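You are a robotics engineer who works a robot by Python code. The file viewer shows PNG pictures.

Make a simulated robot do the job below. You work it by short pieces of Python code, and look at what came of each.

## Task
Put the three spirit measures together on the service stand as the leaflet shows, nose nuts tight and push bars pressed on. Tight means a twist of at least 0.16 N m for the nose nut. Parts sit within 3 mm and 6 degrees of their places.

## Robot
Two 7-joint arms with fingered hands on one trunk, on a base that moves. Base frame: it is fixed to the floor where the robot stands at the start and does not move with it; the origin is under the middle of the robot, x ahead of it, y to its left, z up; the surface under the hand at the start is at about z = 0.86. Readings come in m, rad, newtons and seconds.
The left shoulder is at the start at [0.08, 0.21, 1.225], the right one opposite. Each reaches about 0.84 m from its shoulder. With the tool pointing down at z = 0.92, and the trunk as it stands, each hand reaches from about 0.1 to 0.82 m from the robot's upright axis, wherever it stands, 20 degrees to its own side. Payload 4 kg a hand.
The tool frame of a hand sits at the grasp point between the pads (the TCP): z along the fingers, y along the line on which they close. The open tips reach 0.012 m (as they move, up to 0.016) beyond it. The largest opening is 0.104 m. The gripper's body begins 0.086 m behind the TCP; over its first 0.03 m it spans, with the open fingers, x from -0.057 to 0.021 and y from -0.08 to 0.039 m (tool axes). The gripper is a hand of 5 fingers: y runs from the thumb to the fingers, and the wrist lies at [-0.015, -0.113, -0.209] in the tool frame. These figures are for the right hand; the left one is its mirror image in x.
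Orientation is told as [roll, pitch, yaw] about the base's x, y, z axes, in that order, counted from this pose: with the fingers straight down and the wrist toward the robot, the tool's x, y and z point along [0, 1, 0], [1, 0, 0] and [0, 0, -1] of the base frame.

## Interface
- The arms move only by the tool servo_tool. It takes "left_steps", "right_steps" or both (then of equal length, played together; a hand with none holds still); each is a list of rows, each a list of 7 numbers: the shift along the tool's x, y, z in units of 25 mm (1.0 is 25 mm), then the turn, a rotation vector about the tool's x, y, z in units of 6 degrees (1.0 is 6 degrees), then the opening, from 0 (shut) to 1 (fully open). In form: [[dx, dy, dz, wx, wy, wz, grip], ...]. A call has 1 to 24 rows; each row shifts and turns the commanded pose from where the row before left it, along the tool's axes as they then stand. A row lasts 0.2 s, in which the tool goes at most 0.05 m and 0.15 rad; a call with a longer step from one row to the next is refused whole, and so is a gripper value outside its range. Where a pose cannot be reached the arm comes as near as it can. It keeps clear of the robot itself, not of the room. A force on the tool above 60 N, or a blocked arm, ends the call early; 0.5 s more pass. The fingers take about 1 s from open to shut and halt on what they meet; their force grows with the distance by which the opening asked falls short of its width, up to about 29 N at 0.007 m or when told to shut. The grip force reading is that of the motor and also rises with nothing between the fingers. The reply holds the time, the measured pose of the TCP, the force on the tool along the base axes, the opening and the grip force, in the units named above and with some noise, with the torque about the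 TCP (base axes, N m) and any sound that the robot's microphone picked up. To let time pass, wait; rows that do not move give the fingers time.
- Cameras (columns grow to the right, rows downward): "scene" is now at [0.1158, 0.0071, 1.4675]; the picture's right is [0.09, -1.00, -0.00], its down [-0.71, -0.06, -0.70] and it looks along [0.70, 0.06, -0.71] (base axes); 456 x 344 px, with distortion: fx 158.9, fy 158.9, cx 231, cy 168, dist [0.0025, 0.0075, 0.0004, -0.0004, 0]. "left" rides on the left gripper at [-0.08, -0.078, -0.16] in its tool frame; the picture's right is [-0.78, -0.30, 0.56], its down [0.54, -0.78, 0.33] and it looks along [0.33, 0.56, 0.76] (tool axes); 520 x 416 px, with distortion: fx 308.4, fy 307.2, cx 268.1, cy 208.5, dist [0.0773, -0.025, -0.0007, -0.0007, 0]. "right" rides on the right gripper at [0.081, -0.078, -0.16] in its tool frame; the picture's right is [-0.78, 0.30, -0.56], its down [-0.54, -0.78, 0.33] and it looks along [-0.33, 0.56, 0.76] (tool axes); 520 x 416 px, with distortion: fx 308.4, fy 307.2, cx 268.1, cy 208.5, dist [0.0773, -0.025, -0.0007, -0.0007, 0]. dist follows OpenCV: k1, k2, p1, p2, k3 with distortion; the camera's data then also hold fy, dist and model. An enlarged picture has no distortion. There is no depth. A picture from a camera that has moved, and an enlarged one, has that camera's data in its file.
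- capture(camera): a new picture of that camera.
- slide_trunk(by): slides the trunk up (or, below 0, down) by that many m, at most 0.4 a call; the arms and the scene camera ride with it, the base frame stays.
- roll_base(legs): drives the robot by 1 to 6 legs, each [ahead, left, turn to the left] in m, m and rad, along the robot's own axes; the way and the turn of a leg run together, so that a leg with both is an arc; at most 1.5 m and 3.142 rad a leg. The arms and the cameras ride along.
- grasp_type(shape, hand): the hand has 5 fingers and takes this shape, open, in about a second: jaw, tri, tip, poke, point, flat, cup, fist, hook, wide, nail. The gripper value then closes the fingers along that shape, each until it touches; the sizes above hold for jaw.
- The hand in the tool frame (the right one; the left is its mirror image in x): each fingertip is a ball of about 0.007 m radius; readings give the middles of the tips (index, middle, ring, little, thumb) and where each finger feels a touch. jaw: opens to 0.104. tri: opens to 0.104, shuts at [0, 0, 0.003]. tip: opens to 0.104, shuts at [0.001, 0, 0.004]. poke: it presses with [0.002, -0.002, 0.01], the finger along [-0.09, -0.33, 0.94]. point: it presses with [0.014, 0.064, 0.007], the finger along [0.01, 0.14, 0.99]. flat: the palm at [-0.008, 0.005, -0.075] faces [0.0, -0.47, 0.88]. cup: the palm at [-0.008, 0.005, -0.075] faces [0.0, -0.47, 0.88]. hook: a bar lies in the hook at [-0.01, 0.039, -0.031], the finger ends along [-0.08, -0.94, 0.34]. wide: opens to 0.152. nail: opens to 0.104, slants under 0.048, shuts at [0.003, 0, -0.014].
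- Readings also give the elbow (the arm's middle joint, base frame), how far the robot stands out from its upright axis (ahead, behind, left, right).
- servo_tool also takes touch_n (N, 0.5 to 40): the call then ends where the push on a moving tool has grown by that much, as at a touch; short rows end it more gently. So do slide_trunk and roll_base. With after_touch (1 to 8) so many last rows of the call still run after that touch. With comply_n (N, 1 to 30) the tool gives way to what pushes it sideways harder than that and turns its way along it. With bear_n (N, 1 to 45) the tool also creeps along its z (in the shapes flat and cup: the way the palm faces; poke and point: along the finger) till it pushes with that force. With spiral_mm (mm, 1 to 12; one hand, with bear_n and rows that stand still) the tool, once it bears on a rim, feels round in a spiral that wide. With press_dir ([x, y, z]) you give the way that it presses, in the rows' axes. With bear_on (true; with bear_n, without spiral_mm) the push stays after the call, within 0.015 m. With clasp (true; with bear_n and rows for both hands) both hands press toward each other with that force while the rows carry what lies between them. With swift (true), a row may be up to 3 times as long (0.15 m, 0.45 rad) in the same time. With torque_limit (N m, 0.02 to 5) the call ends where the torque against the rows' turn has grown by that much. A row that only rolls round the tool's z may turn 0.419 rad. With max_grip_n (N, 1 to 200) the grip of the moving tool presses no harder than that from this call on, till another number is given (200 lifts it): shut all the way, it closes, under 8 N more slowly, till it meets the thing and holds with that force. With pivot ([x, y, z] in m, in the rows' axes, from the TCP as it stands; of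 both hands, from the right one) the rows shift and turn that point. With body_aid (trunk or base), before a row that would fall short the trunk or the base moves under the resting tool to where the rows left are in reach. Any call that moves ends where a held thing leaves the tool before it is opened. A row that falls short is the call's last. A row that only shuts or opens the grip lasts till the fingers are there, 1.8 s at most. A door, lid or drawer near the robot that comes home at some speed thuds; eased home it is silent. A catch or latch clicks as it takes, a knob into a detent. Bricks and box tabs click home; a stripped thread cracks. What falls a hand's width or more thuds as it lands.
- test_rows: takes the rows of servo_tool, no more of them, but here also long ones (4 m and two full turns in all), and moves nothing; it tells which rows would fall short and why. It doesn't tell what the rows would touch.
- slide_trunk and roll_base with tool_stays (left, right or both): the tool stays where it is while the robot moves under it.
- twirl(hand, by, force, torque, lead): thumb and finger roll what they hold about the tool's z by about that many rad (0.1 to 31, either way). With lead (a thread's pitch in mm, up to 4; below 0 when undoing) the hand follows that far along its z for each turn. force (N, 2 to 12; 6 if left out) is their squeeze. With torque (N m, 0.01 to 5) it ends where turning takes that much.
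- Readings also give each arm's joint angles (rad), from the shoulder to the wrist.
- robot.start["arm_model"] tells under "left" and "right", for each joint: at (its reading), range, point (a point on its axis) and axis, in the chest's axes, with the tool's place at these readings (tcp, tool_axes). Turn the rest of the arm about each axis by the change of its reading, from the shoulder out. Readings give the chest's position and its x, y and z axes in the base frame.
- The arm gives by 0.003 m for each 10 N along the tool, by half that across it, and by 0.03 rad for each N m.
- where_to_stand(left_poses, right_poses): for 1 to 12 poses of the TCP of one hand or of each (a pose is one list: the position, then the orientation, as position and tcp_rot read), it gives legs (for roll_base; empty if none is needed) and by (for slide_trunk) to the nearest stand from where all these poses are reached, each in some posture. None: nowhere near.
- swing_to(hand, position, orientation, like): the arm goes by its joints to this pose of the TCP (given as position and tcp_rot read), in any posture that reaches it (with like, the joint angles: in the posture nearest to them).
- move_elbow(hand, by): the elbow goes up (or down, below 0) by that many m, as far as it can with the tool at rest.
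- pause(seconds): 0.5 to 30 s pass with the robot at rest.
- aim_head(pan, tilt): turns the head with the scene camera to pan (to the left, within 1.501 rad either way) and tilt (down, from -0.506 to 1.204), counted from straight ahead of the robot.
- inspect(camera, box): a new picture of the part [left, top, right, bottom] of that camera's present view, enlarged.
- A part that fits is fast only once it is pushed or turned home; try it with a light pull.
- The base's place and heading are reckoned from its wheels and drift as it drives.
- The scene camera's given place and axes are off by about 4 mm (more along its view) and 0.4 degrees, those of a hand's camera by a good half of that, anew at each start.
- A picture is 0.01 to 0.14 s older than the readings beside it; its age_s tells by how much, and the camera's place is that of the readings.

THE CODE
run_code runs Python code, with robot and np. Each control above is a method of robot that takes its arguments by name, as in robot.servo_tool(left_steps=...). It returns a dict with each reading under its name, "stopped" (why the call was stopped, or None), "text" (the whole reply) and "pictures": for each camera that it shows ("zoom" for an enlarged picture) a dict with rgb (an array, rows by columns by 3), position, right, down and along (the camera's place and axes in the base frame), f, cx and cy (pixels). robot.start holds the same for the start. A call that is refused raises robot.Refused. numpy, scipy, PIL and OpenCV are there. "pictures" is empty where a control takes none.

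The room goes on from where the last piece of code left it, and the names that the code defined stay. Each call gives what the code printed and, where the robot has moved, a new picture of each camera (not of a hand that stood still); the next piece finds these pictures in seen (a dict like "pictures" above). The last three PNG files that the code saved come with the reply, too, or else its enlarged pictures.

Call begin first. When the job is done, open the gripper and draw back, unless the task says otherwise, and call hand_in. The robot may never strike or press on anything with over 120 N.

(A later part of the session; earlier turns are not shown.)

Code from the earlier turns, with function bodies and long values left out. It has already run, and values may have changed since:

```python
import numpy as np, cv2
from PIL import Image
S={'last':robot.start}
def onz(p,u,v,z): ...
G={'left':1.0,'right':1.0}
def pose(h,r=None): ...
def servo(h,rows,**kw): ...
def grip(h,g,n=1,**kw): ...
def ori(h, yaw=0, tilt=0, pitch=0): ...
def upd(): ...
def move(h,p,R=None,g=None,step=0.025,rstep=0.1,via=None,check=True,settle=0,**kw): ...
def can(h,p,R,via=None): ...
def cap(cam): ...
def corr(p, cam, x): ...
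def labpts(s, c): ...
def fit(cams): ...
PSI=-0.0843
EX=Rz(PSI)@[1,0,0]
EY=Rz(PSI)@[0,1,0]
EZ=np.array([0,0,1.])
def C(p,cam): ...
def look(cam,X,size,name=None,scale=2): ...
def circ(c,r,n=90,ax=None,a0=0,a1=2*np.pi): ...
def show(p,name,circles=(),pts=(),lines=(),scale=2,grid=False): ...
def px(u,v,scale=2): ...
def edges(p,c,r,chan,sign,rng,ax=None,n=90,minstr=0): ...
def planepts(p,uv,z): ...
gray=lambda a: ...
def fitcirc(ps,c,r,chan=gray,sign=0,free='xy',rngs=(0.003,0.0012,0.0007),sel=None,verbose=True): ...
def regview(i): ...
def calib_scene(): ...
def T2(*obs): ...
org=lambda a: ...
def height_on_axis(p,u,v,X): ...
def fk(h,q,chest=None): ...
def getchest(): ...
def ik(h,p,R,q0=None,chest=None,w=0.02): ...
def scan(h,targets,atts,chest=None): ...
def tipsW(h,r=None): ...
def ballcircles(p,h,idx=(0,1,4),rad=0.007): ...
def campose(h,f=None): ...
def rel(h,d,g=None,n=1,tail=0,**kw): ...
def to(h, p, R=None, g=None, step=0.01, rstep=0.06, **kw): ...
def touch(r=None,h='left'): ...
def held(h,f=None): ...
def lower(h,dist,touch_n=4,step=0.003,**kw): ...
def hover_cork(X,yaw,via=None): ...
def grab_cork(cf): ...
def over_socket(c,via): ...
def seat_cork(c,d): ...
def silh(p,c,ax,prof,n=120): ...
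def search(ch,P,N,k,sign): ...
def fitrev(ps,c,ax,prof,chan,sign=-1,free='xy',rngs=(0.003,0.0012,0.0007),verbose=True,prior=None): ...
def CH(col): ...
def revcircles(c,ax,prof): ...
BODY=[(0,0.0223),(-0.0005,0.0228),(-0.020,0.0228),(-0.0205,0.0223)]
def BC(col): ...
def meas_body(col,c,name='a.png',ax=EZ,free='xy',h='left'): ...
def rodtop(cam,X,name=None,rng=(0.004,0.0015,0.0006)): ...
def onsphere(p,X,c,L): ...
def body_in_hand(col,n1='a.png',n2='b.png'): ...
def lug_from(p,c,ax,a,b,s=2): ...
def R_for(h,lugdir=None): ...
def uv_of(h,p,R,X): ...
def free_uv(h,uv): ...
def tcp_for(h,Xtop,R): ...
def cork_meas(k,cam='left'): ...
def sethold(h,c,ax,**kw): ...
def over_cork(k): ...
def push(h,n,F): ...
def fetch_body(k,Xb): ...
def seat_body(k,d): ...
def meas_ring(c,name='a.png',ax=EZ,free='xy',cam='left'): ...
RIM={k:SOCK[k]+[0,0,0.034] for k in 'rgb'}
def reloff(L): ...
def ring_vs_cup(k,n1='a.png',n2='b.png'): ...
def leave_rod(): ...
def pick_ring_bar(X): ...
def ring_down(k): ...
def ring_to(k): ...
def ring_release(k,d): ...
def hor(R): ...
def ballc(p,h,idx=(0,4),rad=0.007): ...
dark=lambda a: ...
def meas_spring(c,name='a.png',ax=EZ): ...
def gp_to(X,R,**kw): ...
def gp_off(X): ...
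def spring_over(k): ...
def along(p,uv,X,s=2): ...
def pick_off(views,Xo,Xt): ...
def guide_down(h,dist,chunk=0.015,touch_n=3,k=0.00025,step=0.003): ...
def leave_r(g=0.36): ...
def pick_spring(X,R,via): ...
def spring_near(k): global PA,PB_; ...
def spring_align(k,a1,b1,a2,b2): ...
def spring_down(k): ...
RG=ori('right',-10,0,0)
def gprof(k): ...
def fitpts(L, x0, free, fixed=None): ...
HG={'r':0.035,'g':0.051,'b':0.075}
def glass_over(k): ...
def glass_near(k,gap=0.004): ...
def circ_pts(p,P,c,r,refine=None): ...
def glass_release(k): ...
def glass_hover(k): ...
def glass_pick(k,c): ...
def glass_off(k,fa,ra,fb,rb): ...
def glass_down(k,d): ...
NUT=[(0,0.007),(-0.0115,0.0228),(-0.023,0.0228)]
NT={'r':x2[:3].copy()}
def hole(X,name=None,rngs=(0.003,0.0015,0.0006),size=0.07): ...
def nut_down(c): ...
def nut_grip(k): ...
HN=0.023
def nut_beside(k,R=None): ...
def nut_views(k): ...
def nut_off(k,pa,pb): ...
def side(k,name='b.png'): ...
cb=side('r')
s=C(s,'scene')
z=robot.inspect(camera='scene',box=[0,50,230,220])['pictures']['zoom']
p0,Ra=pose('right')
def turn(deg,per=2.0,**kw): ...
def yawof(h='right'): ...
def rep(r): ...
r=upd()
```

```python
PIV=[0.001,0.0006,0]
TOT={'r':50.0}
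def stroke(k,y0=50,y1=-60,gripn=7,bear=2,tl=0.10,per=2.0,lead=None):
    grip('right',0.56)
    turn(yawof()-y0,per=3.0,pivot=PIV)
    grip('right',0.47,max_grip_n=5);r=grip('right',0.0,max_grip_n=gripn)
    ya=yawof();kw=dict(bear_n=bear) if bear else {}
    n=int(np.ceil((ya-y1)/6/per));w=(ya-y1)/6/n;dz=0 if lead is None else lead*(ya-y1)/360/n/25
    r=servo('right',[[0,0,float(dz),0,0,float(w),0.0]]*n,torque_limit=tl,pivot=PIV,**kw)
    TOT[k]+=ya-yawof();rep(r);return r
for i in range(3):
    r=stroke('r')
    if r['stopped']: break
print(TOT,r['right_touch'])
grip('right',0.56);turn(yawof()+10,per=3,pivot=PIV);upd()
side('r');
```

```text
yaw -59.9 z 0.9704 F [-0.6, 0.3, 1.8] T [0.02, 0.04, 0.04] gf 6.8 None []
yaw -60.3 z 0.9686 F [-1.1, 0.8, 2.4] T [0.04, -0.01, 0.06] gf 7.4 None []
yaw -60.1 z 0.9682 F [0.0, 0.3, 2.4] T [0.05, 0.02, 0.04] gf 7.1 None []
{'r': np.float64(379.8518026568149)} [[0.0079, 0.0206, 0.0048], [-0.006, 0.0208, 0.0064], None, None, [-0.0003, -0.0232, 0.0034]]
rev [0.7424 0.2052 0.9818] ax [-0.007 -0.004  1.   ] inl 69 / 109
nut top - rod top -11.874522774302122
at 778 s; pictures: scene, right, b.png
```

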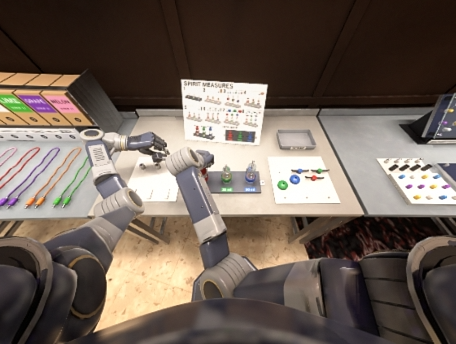

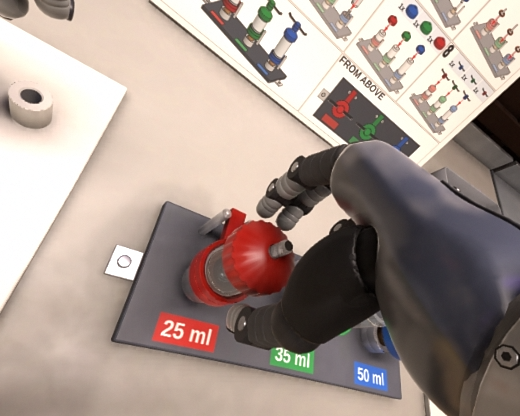

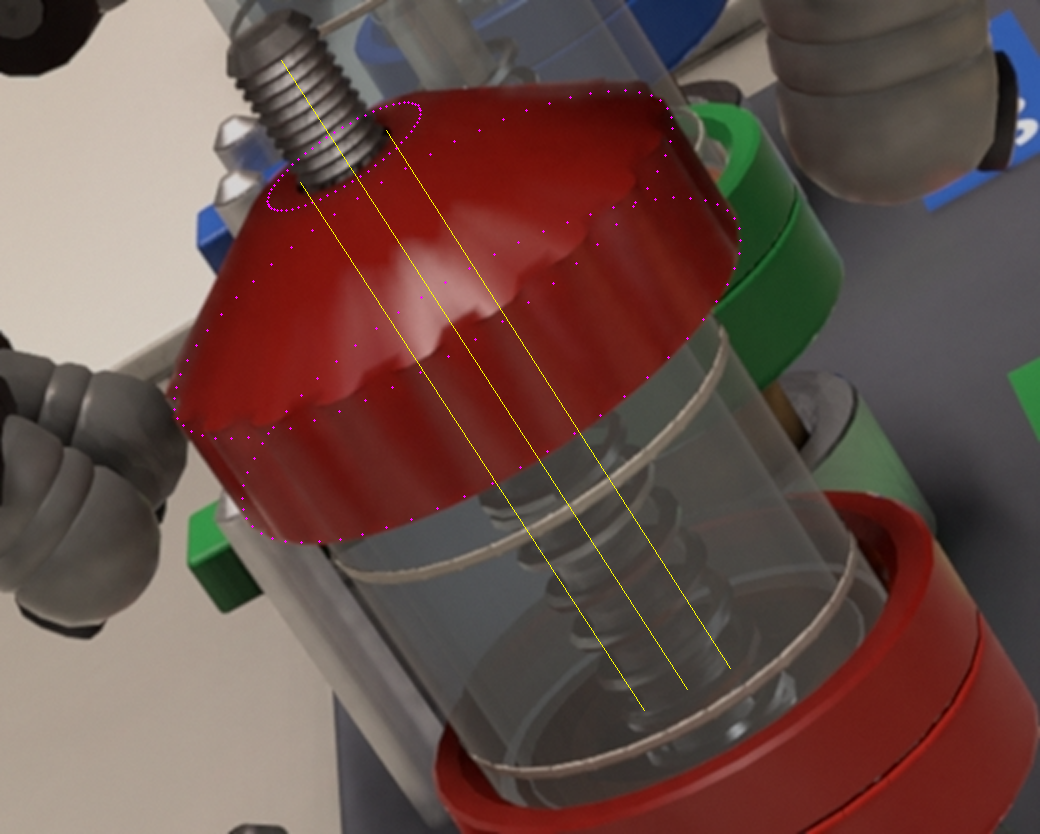

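```python
def nutgap(k,name='b.png'):
    c,ax=held('right');c=np.r_[RIM[k][:2],NZ[k]]
    b=look('left',(c+RIM[k]-[0,0,0.02])/2,0.075+HG[k]*0.75)
    cb,_=fitrev([b],c,EZ,NUT,BC(k),free='xz',verbose=False);cr,_=fitrev([b],RIM[k],EZ,BODY,BC(k),free='xz',verbose=False)
    show(b,name,circles=revcircles(cb,EZ,NUT)+revcircles(cr,EZ,BODY[1:3]))
    NZ[k]=cb[2];g=(cb[2]-HN-(cr[2]-0.004+HG[k]))*1000
    print('nut bottom above glass top %.2f mm'%g,'dx %.2f'%((cb-cr)@EX*1000),'turned',round(TOT[k]));return g
NZ={'r':0.9818}
nutgap('r','a.png')
for i in range(3):
    r=stroke('r',bear=0,lead=1.75)
    if r['stopped']: break
print(r['right_touch'])
grip('right',0.56);turn(yawof()+10,per=3,pivot=PIV);upd()
nutgap('r');
```

```text
nut bottom above glass top 2.28 mm dx -0.02 turned 380
yaw -60.0 z 0.9669 F [-0.3, 0.2, 1.4] T [0.02, 0.02, 0.05] gf 6.9 None []
yaw -60.0 z 0.9655 F [0.1, 0.8, 2.0] T [0.05, 0.02, 0.03] gf 7.3 None []
yaw -60.0 z 0.9648 F [0.1, 0.6, 1.7] T [0.0, 0.0, 0.06] gf 7.0 None []
[[0.0075, 0.0208, 0.0041], [-0.0072, 0.0206, 0.0031], None, None, [0.0003, -0.0226, 0.0033]]
nut bottom above glass top 1.56 mm dx -0.06 turned 709
at 803 s; pictures: scene, a.png, b.png
```

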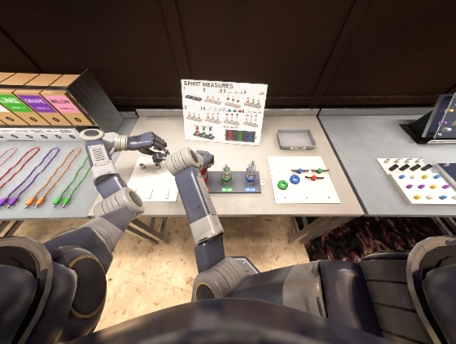

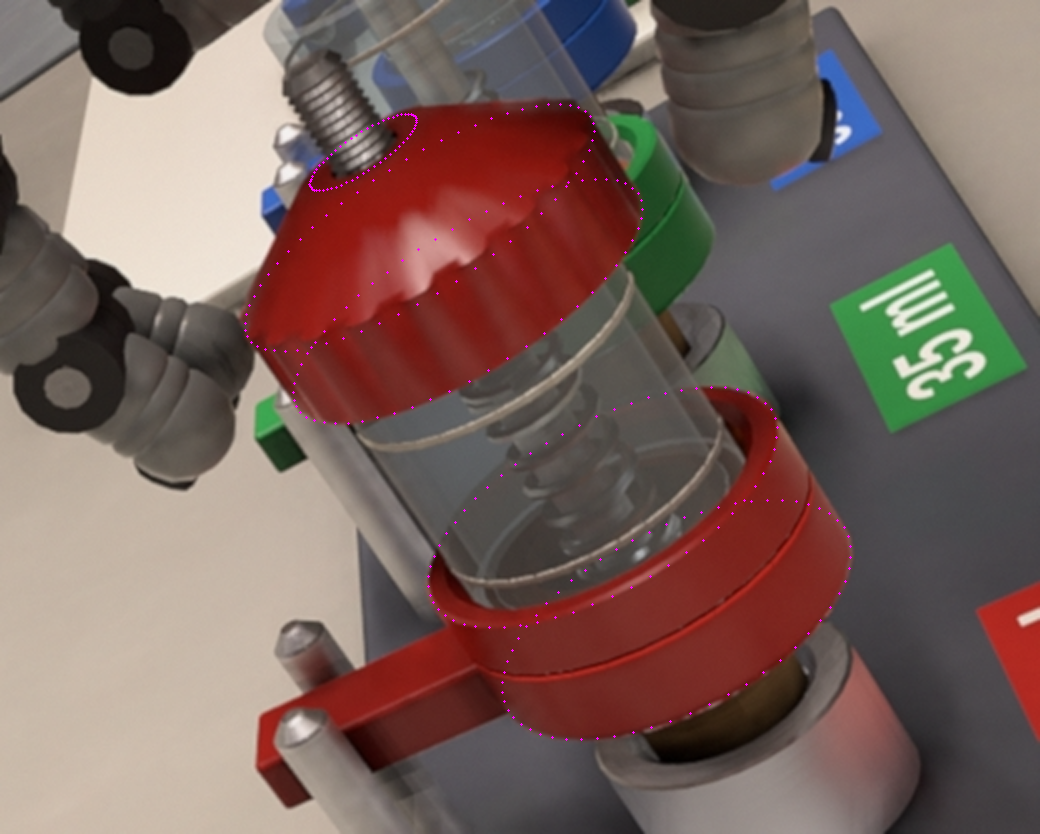

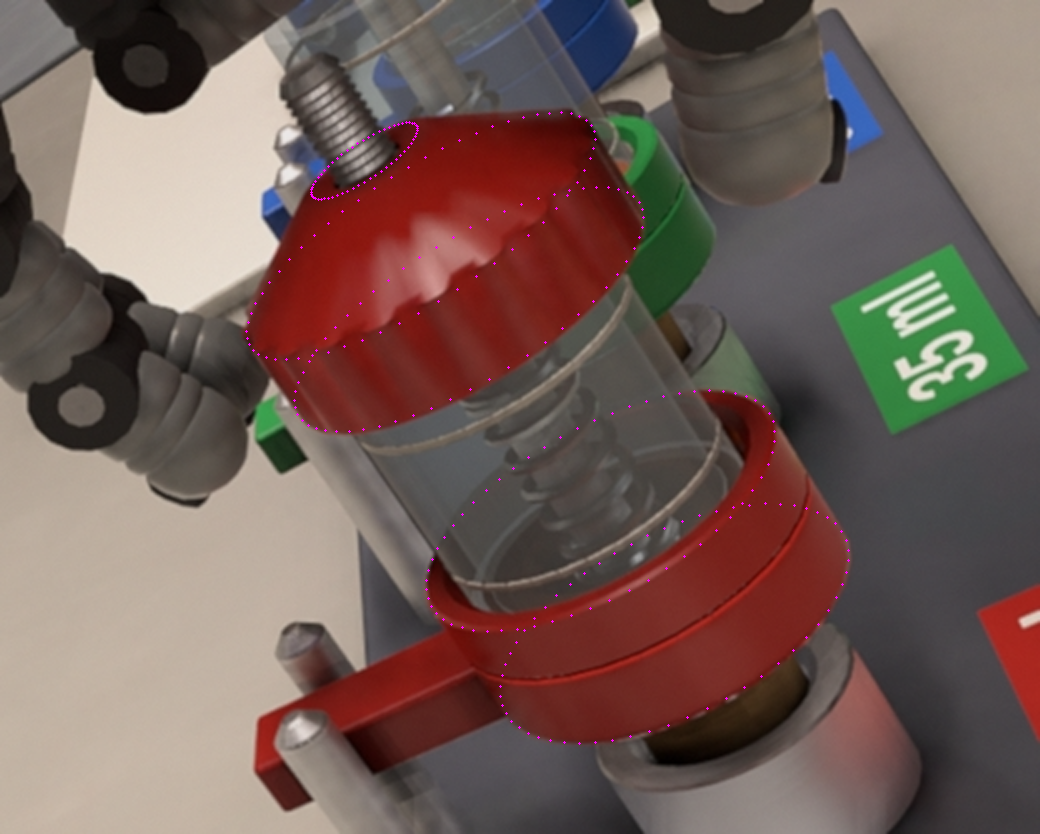

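```python
rel('right',[0,0,0.003])
turn(yawof()-50,per=3.0,pivot=PIV)
grip('right',0.47,max_grip_n=5);r=grip('right',0.0,max_grip_n=9)
box=[205,205,315,305]
a=robot.inspect(camera='right',box=box)['pictures']['zoom']['rgb']
ya=yawof();r=servo('right',[[0,0,0.0014,0,0,110/60,0.0]]*10,torque_limit=0.1,pivot=PIV);TOT['r']+=ya-yawof();rep(r)
b=robot.inspect(camera='right',box=box)['pictures']['zoom']['rgb']
Image.fromarray(np.hstack([a,b])).resize((a.shape[1]*3,a.shape[0]*3//2),Image.BICUBIC).save('a.png')
for i in range(2):
    r=stroke('r',bear=0,lead=1.1,gripn=9)
    if r['stopped']: break
grip('right',0.56);turn(yawof()+10,per=3,pivot=PIV);upd()
nutgap('r');
```

```text
yaw -59.9 z 0.9673 F [0.2, 1.1, -0.1] T [0.04, 0.05, 0.02] gf 9.5 None []
yaw -59.7 z 0.9677 F [0.7, 0.6, -0.4] T [0.0, 0.02, 0.08] gf 9.5 None []
yaw -59.9 z 0.9674 F [0.1, 1.5, -1.1] T [0.03, 0.06, 0.02] gf 9.0 None []
nut bottom above glass top 0.16 mm dx -0.07 turned 1039
at 829 s; pictures: scene, right, a.png, b.png
```

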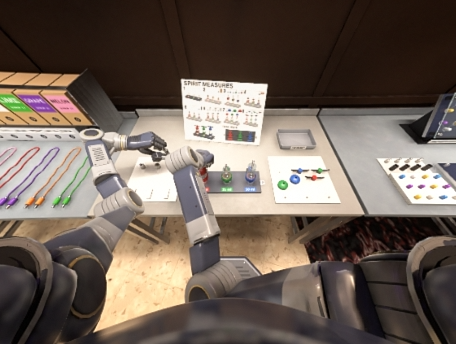

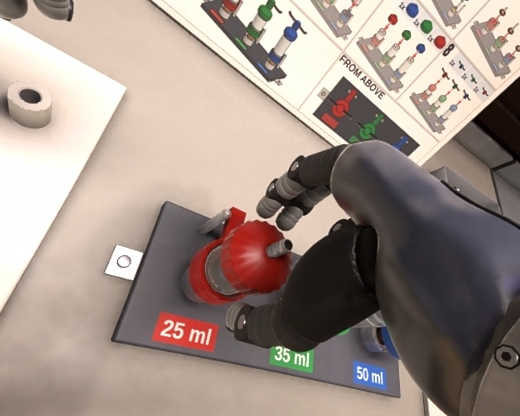

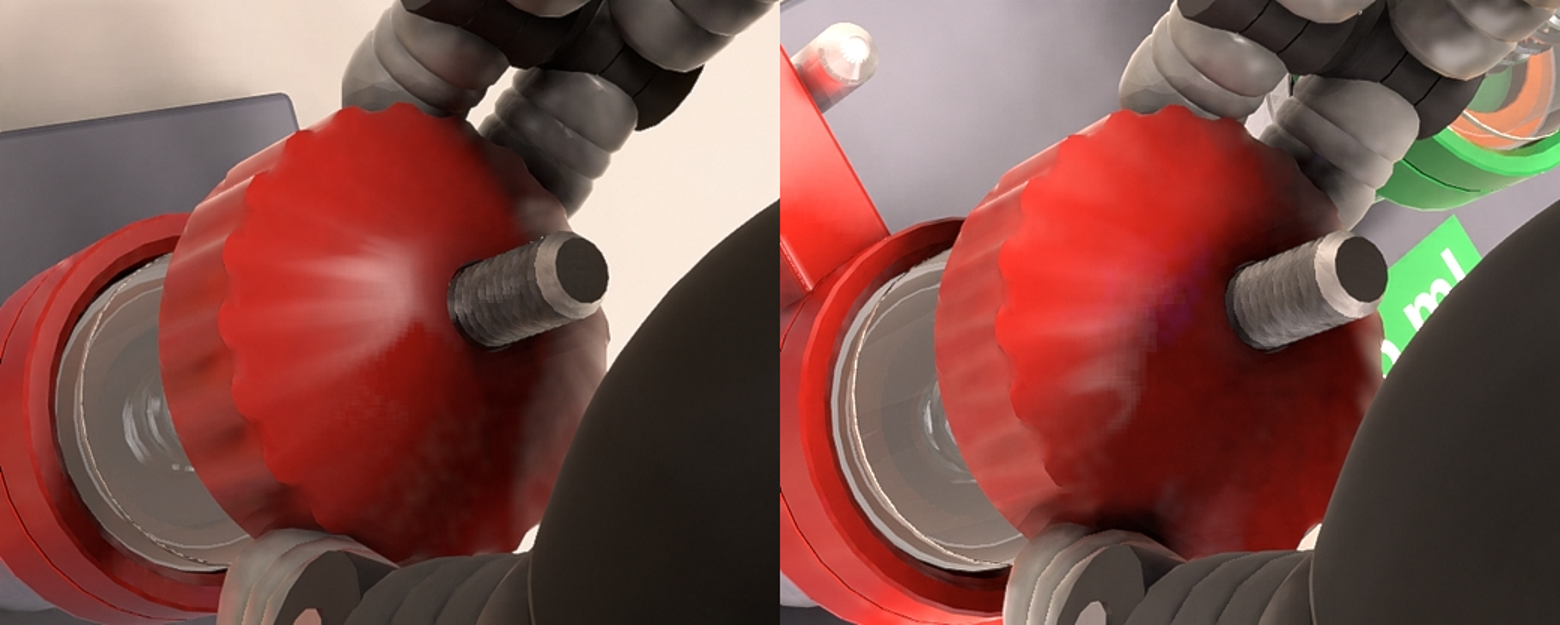

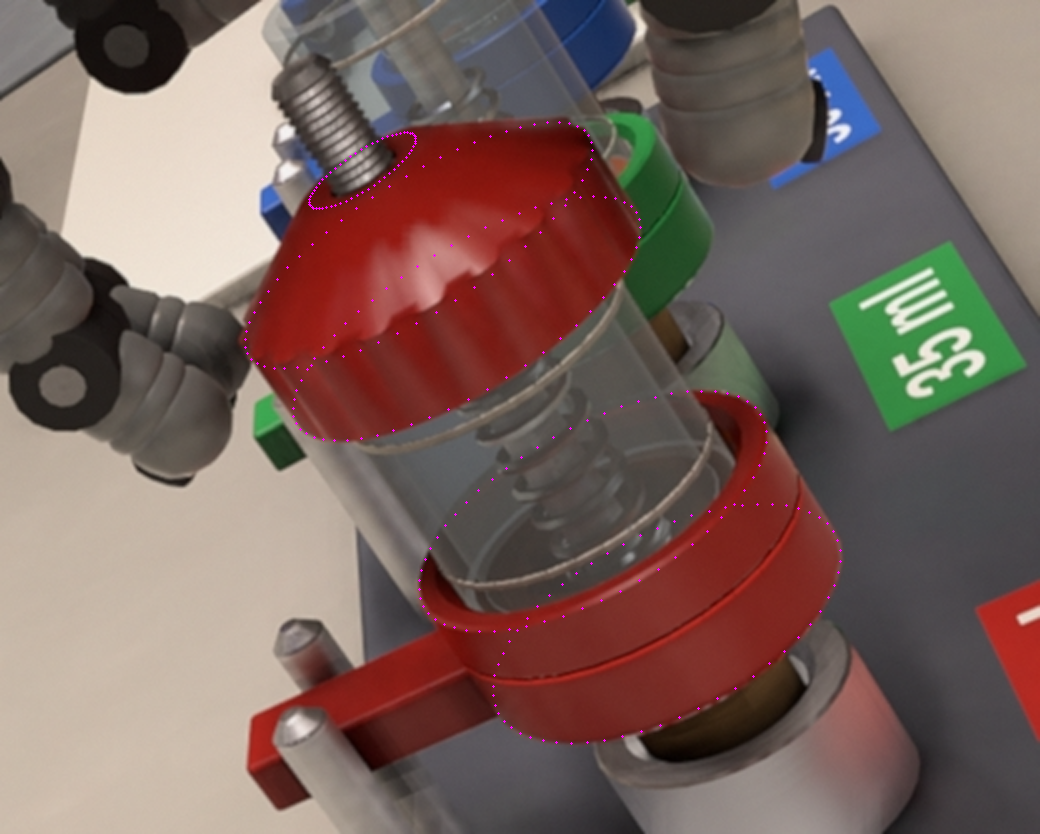

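```python
rel('right',[0,0,-0.001])
for i in range(5):
    r=stroke('r',bear=0,lead=1.5,gripn=8,per=1.5,tl=0.09)
    if r['stopped']: break
if not r['stopped']:
    grip('right',0.56);turn(yawof()+10,per=3,pivot=PIV)
r=upd();rep(r)
nutgap('r');
```

```text
yaw -17.6 z 0.9671 F [-0.7, 0.2, 0.0] T [0.03, 0.01, 0.13] gf 7.8 stopped in row 9 (right hand): the torque grew by the amount asked; the commanded pose is now the measured one []
yaw -17.6 z 0.9672 F [-0.4, 0.8, 0.2] T [0.0, -0.04, 0.12] gf 8.1 None []
nut bottom above glass top -0.51 mm dx 0.32 turned 1106
at 836 s; pictures: scene, right, b.png
```

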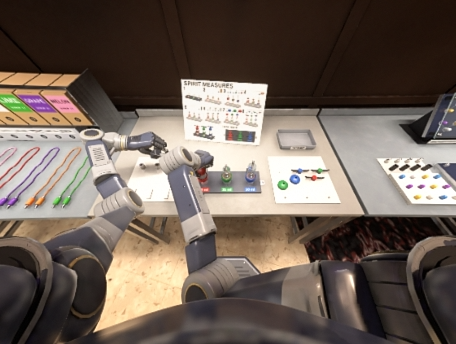

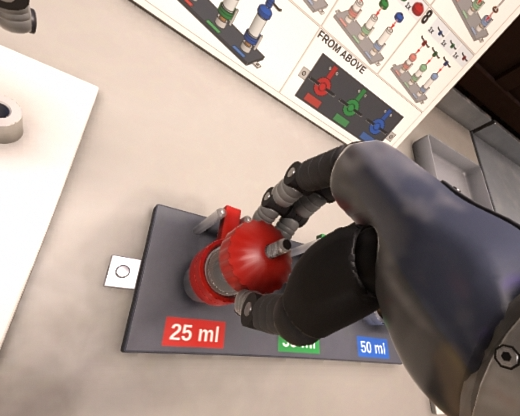

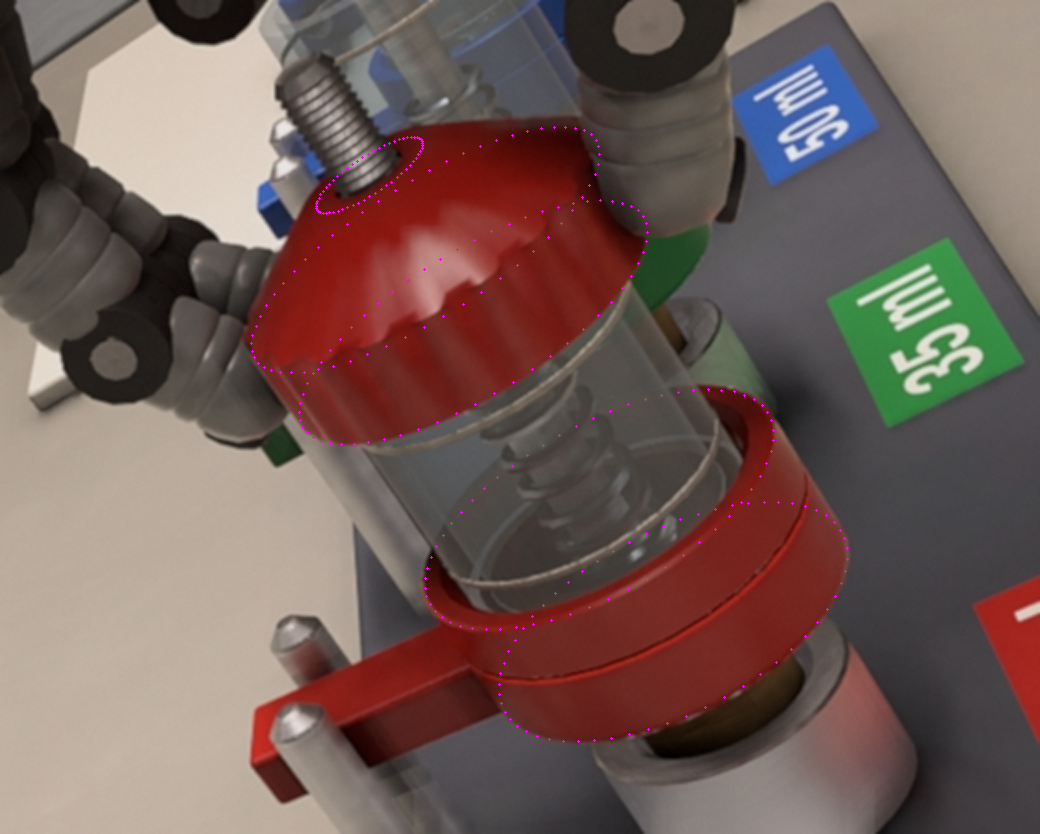

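```python
def tq(n=5):
    v=[upd()['right_wrist_torque'] for i in range(n)];return np.mean(v,0)
r=grip('right',0.0,max_grip_n=14);print(r['right_gripper_force'],tq())
for i in range(8):
    r=servo('right',[[0,0,0,0,0,0.25,0.0]]*2,pivot=PIV);TOT['r']+=3
    t=tq(3);print('yaw %.1f'%yawof(),t.round(3),S['last']['right_mean force'],S['last']['right_gripper_force'],[l for l in r['text'].split('\n') if 'sound' in l.lower()])
    if t[2]>0.21: break
```

```text
14.3 [ 0.    -0.024  0.186]
yaw -20.4 [-0.003 -0.02   0.197] [0.53, 0.87, 1.47] 14.3 []
yaw -23.4 [ 0.017 -0.01   0.243] [0.72, 0.95, 1.9] 13.9 []
at 844 s; pictures: scene, right
```

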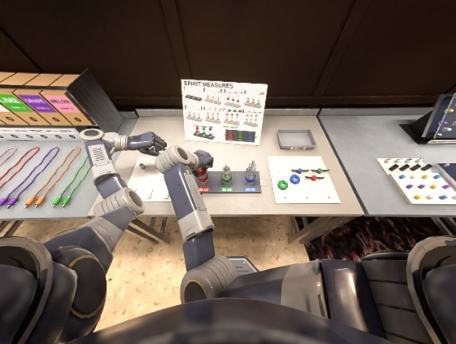

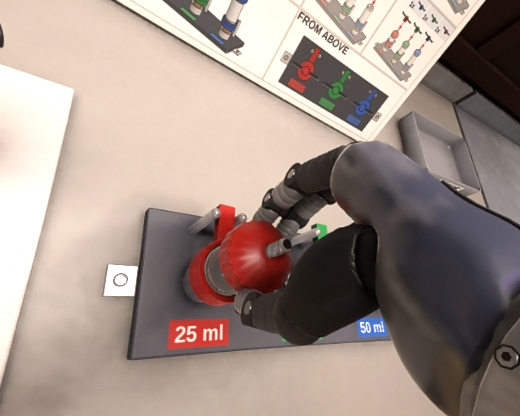

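```python
r=servo('right',[[0,0,0,0,0,0.25,0.0]],pivot=PIV);TOT['r']+=1.5
print(tq(5).round(3),r['text'].count('sound'))
grip('right',0.56);print('zero',tq(5).round(3))
rel('right',[0,0,0.02],n=3);rel('right',[0,0,0.05],n=3,tail=1)
nutgap('r')
look('right',np.r_[RIM['r'][:2],0.95],0.11,'a.png');
```

```text
[ 0.02  -0.016  0.258] 0
zero [ 0.006 -0.002  0.004]
nut bottom above glass top -0.12 mm dx -0.01 turned 1114
at 853 s; pictures: scene, right, b.png, a.png
```

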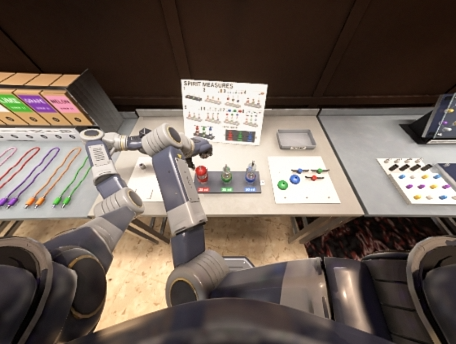

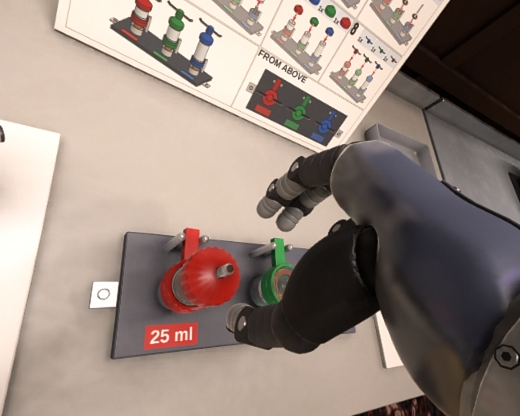

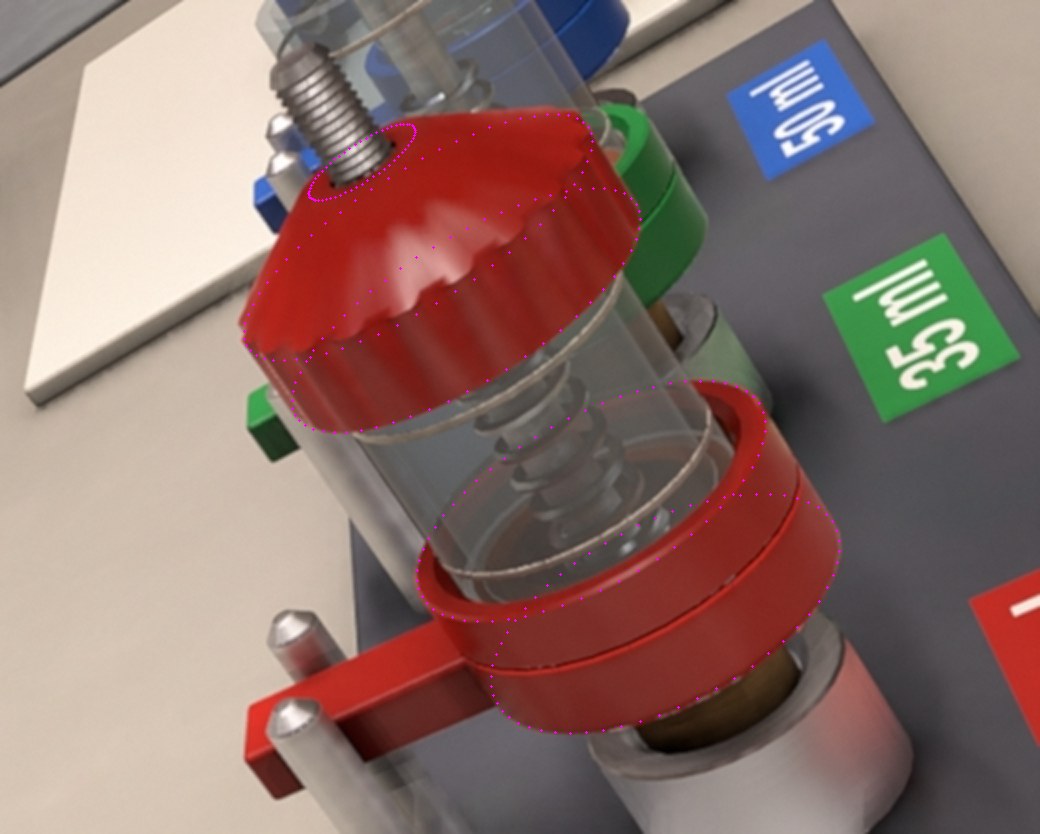

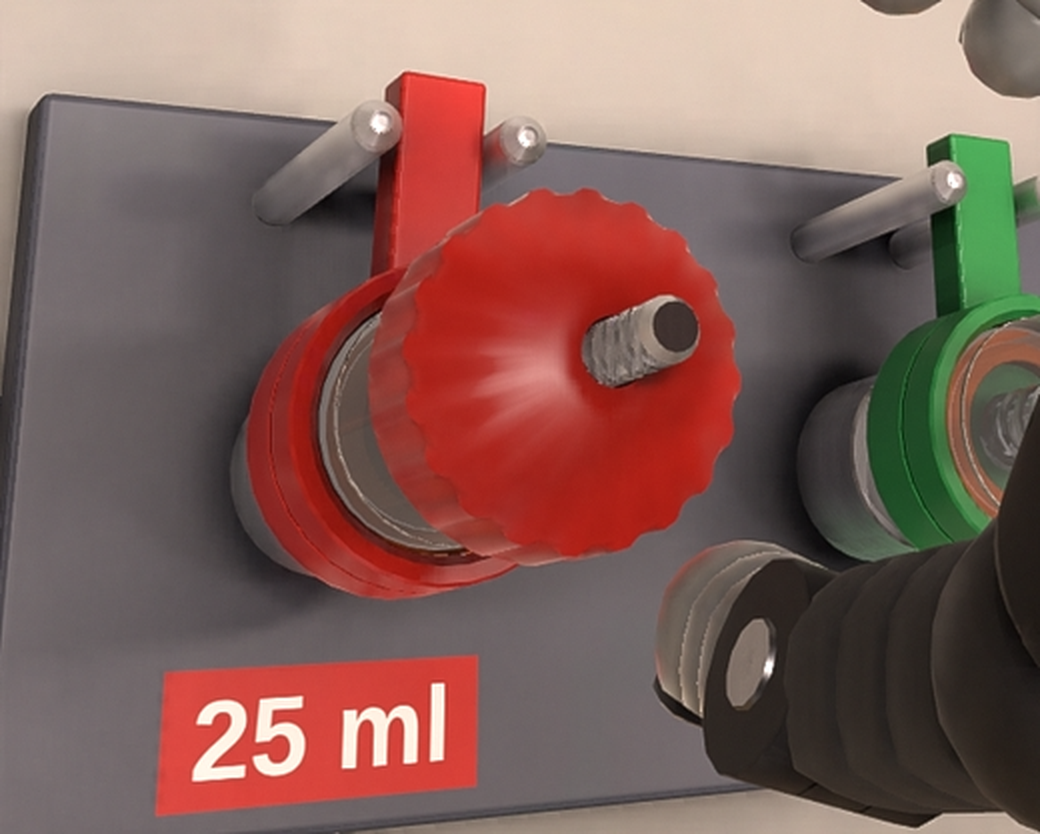

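```python
def zoomrot(cam,box,ang,name,s=2):
    q=robot.inspect(camera=cam,box=box)['pictures']['zoom'];im=Image.fromarray(q['rgb']);im=im.resize((im.width*s,im.height*s),Image.BICUBIC).rotate(ang,Image.BICUBIC);im.save(name);return q
q=zoomrot('right',[115,0,225,88],22,'a.png')
q=zoomrot('right',[115,0,170,50],22,'b.png')
q=zoomrot('right',[240,65,350,153],22,'c.png')
```

```text
at 853 s; pictures: a.png, b.png, c.png
```

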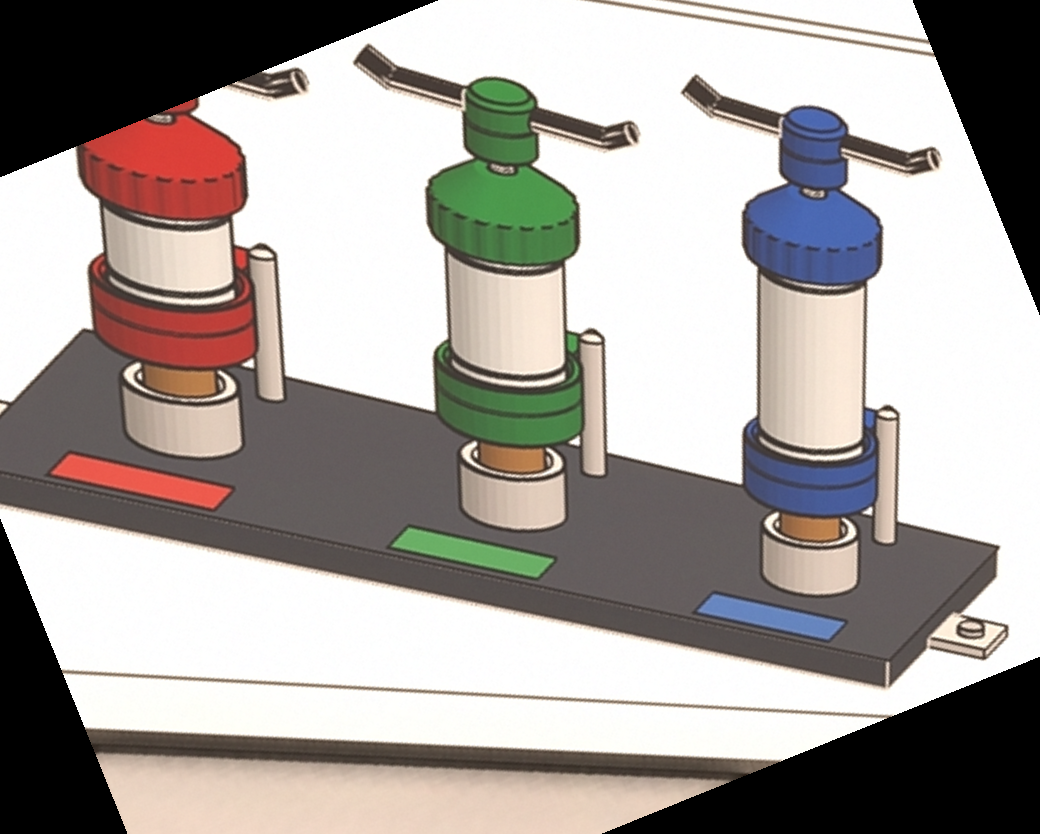

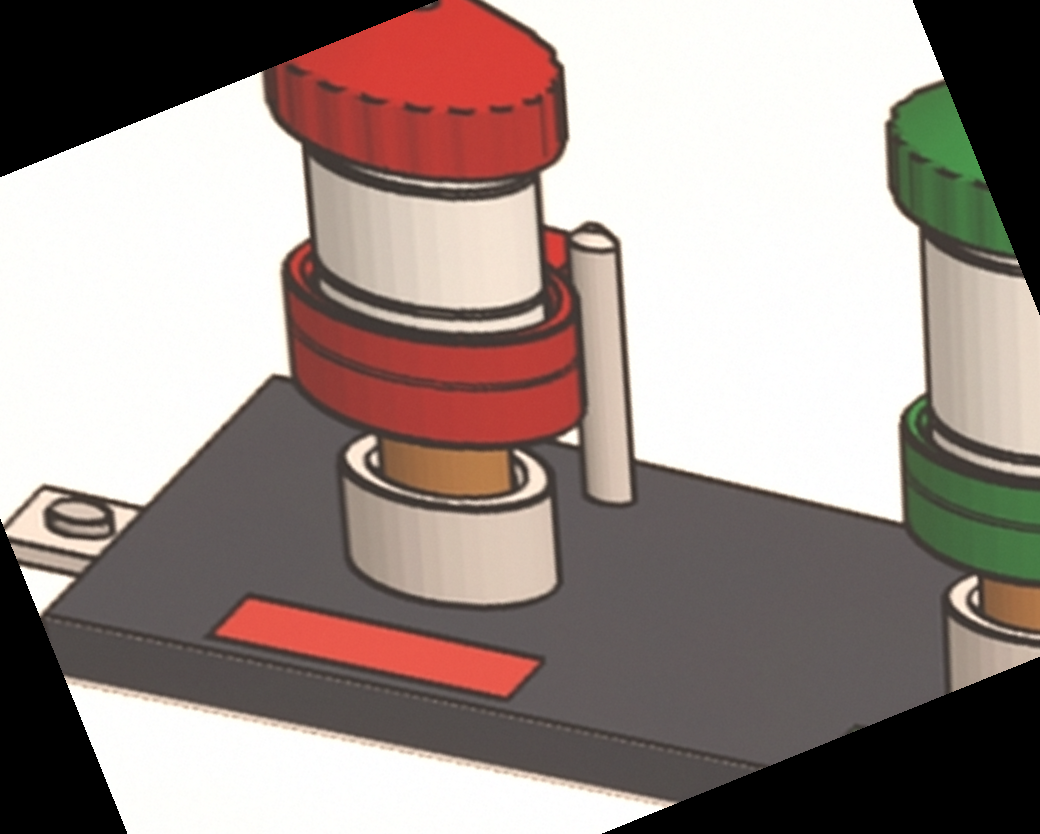

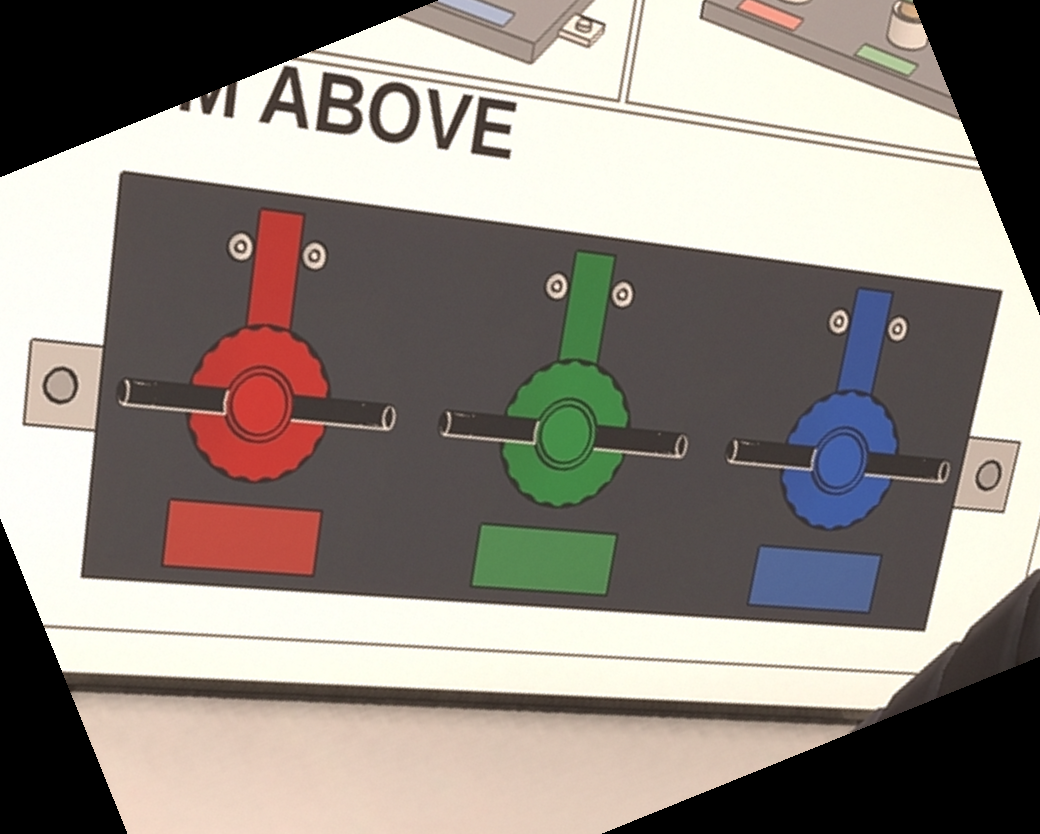

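```python
def nut_hover(k,R):
    p0,Ra=pose('right');zt=1.07
    grip('right',0.58)
    via=[([p0[0],p0[1],zt],Ra),([0.68,min(p0[1],0.05),zt],RG),([NT[k][0],NT[k][1],zt-0.01],R),(NT[k]+[0,0,0.05],R)]
    move('right',NT[k]+[0,0,0.014],R,via=via,step=0.025);upd()
    c0=NT[k];q=look('right',c0-[0,0,0.008],0.10)
    c,ax=fitrev([q],c0,EZ,NUT,BC(k),free='xy');show(q,'a.png',circles=revcircles(c,EZ,NUT[1:])+[(c,0.0043)])
    pc,Rc=campose('right');print(Rc.T@(c-pc));return c
RNG=ori('right',-25,0,0)
c=nut_hover('g',RNG)
```

```text
rev [ 0.6909 -0.1526  0.89  ] ax [0. 0. 1.] inl 74 / 111
[-0.002  -0.0001  0.0137]
at 860 s; pictures: scene, right, a.png
```

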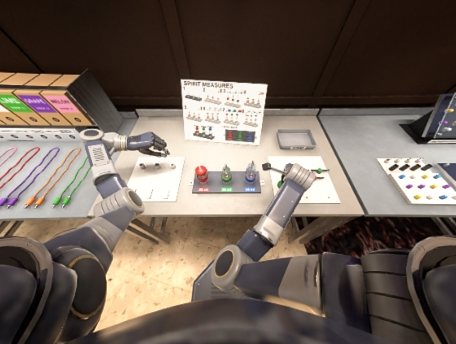

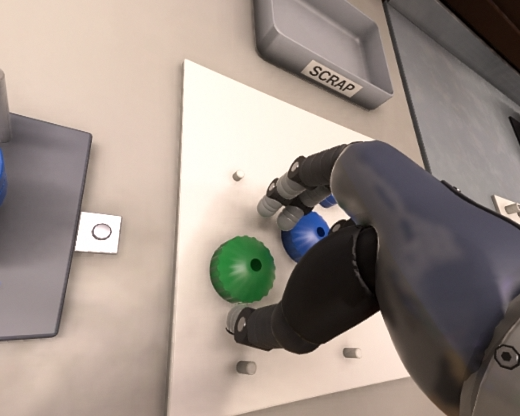

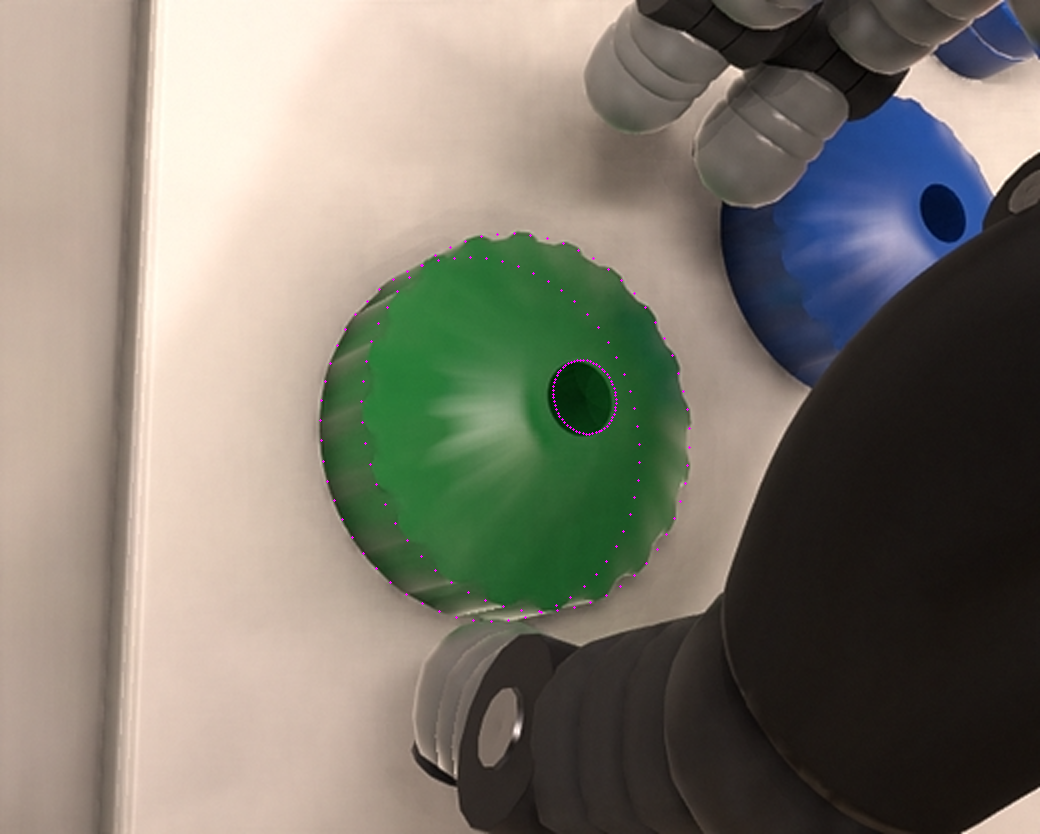

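```python
turn(-7,per=1);grip('right',0.55)
q=look('right',c-[0,0,0.008],0.10);c,ax=fitrev([q],c,EZ,NUT,BC('g'),free='xy')
r=nut_down(c)
q,b=nut_grip('g')
```

```text
rev [ 0.6918 -0.1508  0.89  ] ax [0. 0. 1.] inl 70 / 110
lowered 18.1 of 19.6 mm stop: None F [-0.4, -0.3, 0.4] z 0.885 []
lowered 4.4 of 6.0 mm stop: stopped in row 6 (right hand): the force on the tool changed by as much as was asked; the commanded pose now lies on the row's line, as far along as the tool got F [0.5, 0.5, 1.1] z 0.8806 []
[None, [-0.014, 0.035, 0.0133], None, None, None]
nut top in tool [ 0.0016 -0.0006 -0.0101]
[[0.0077, 0.0215, 0.0041], [-0.0063, 0.0196, 0.0044], None, None, [0.0014, -0.0222, 0.0028]] 0.037 10.4
[[0.0077, 0.0205, 0.0046], [-0.006, 0.0205, 0.0038], None, None, [0.0011, -0.0228, 0.0026]] 12.2
rev [ 0.6911 -0.1507  0.9209] ax [0. 0. 1.] inl 55 / 88
{'top': array([ 0.0029, -0.0006, -0.0098]), 'ax': array([ 0.0014,  0.0025, -1.    ])}
at 870 s; pictures: scene, right, a.png, b.png
```

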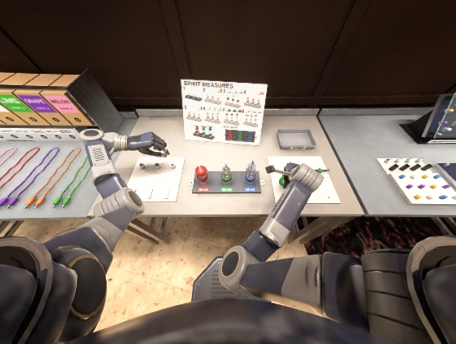

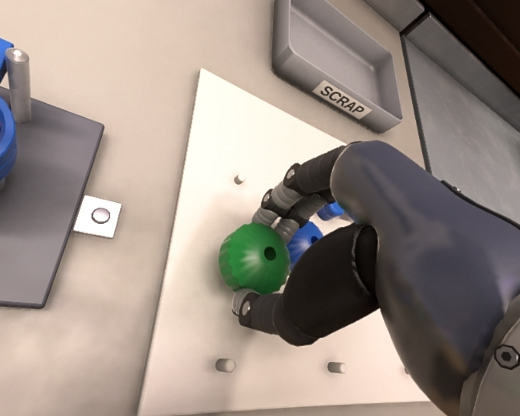

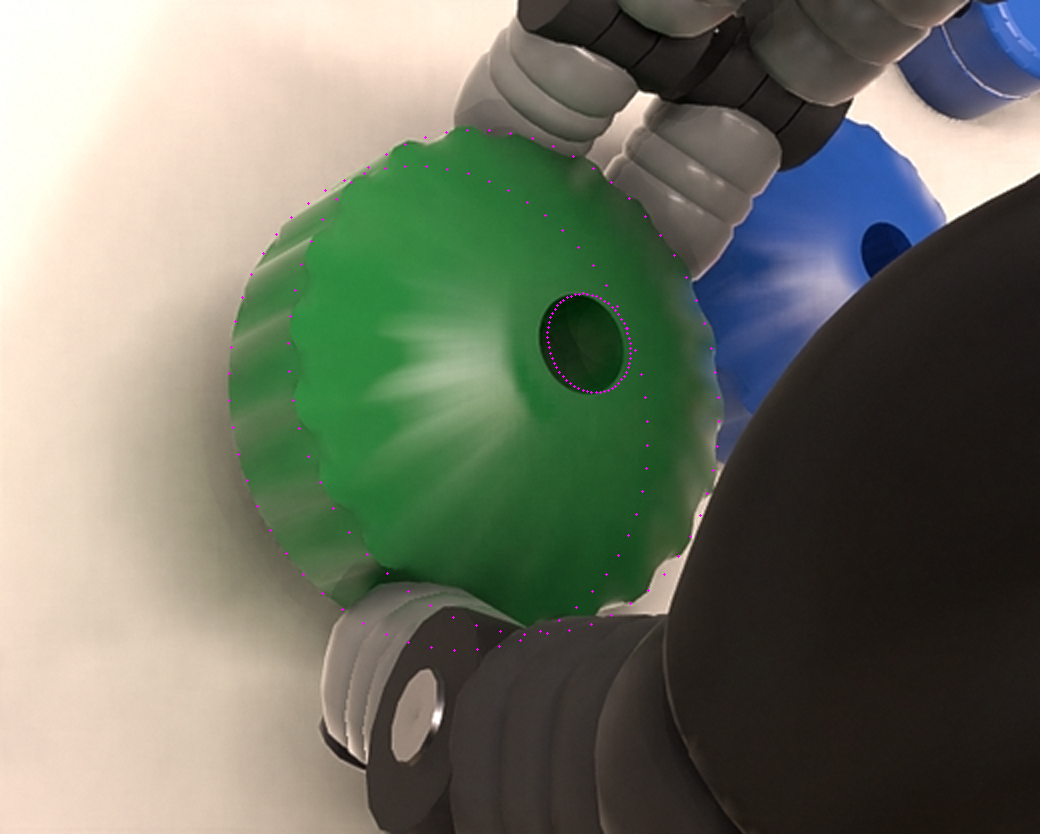

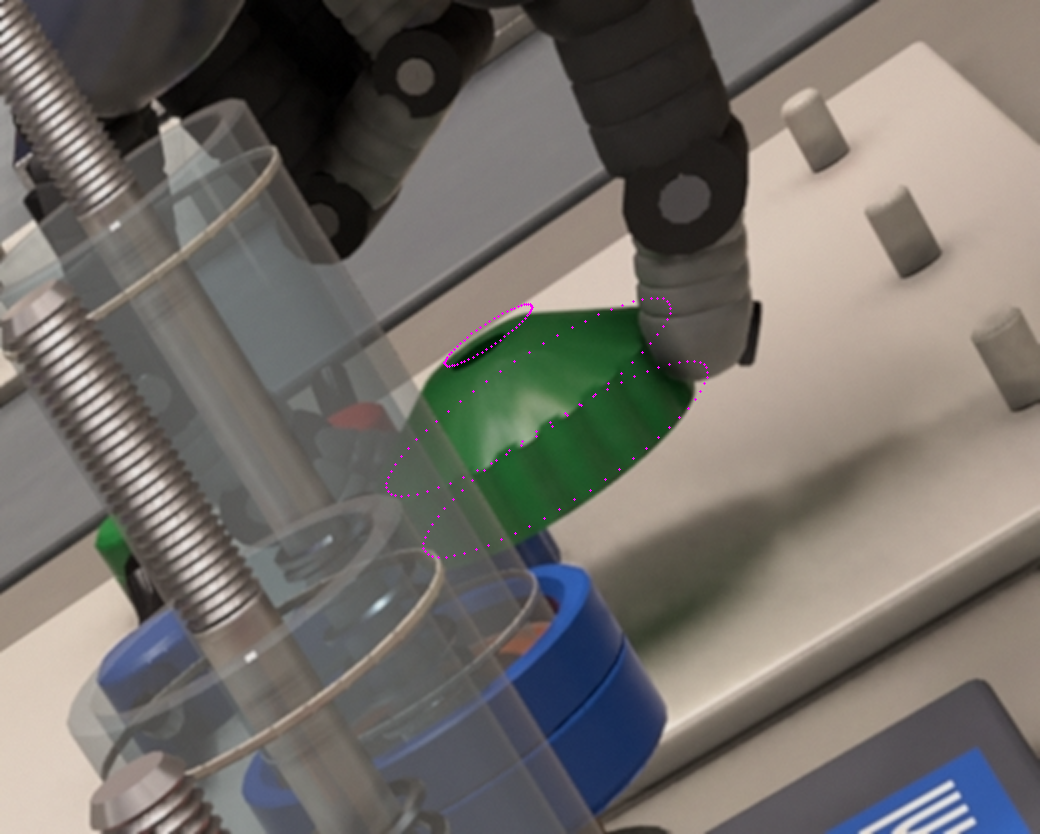

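```python
rel('left',-0.06*EY,n=4)
PA,PB_,ca,cb=nut_beside('g')
```

```text
rev [0.7305 0.0735 1.039 ] ax [ 0.003 -0.003  1.   ] inl 66 / 103
rev [0.7309 0.0734 1.0374] ax [ 0.003 -0.003  1.   ] inl 56 / 88
at 876 s; pictures: scene, right, left, a.png, b.png
```

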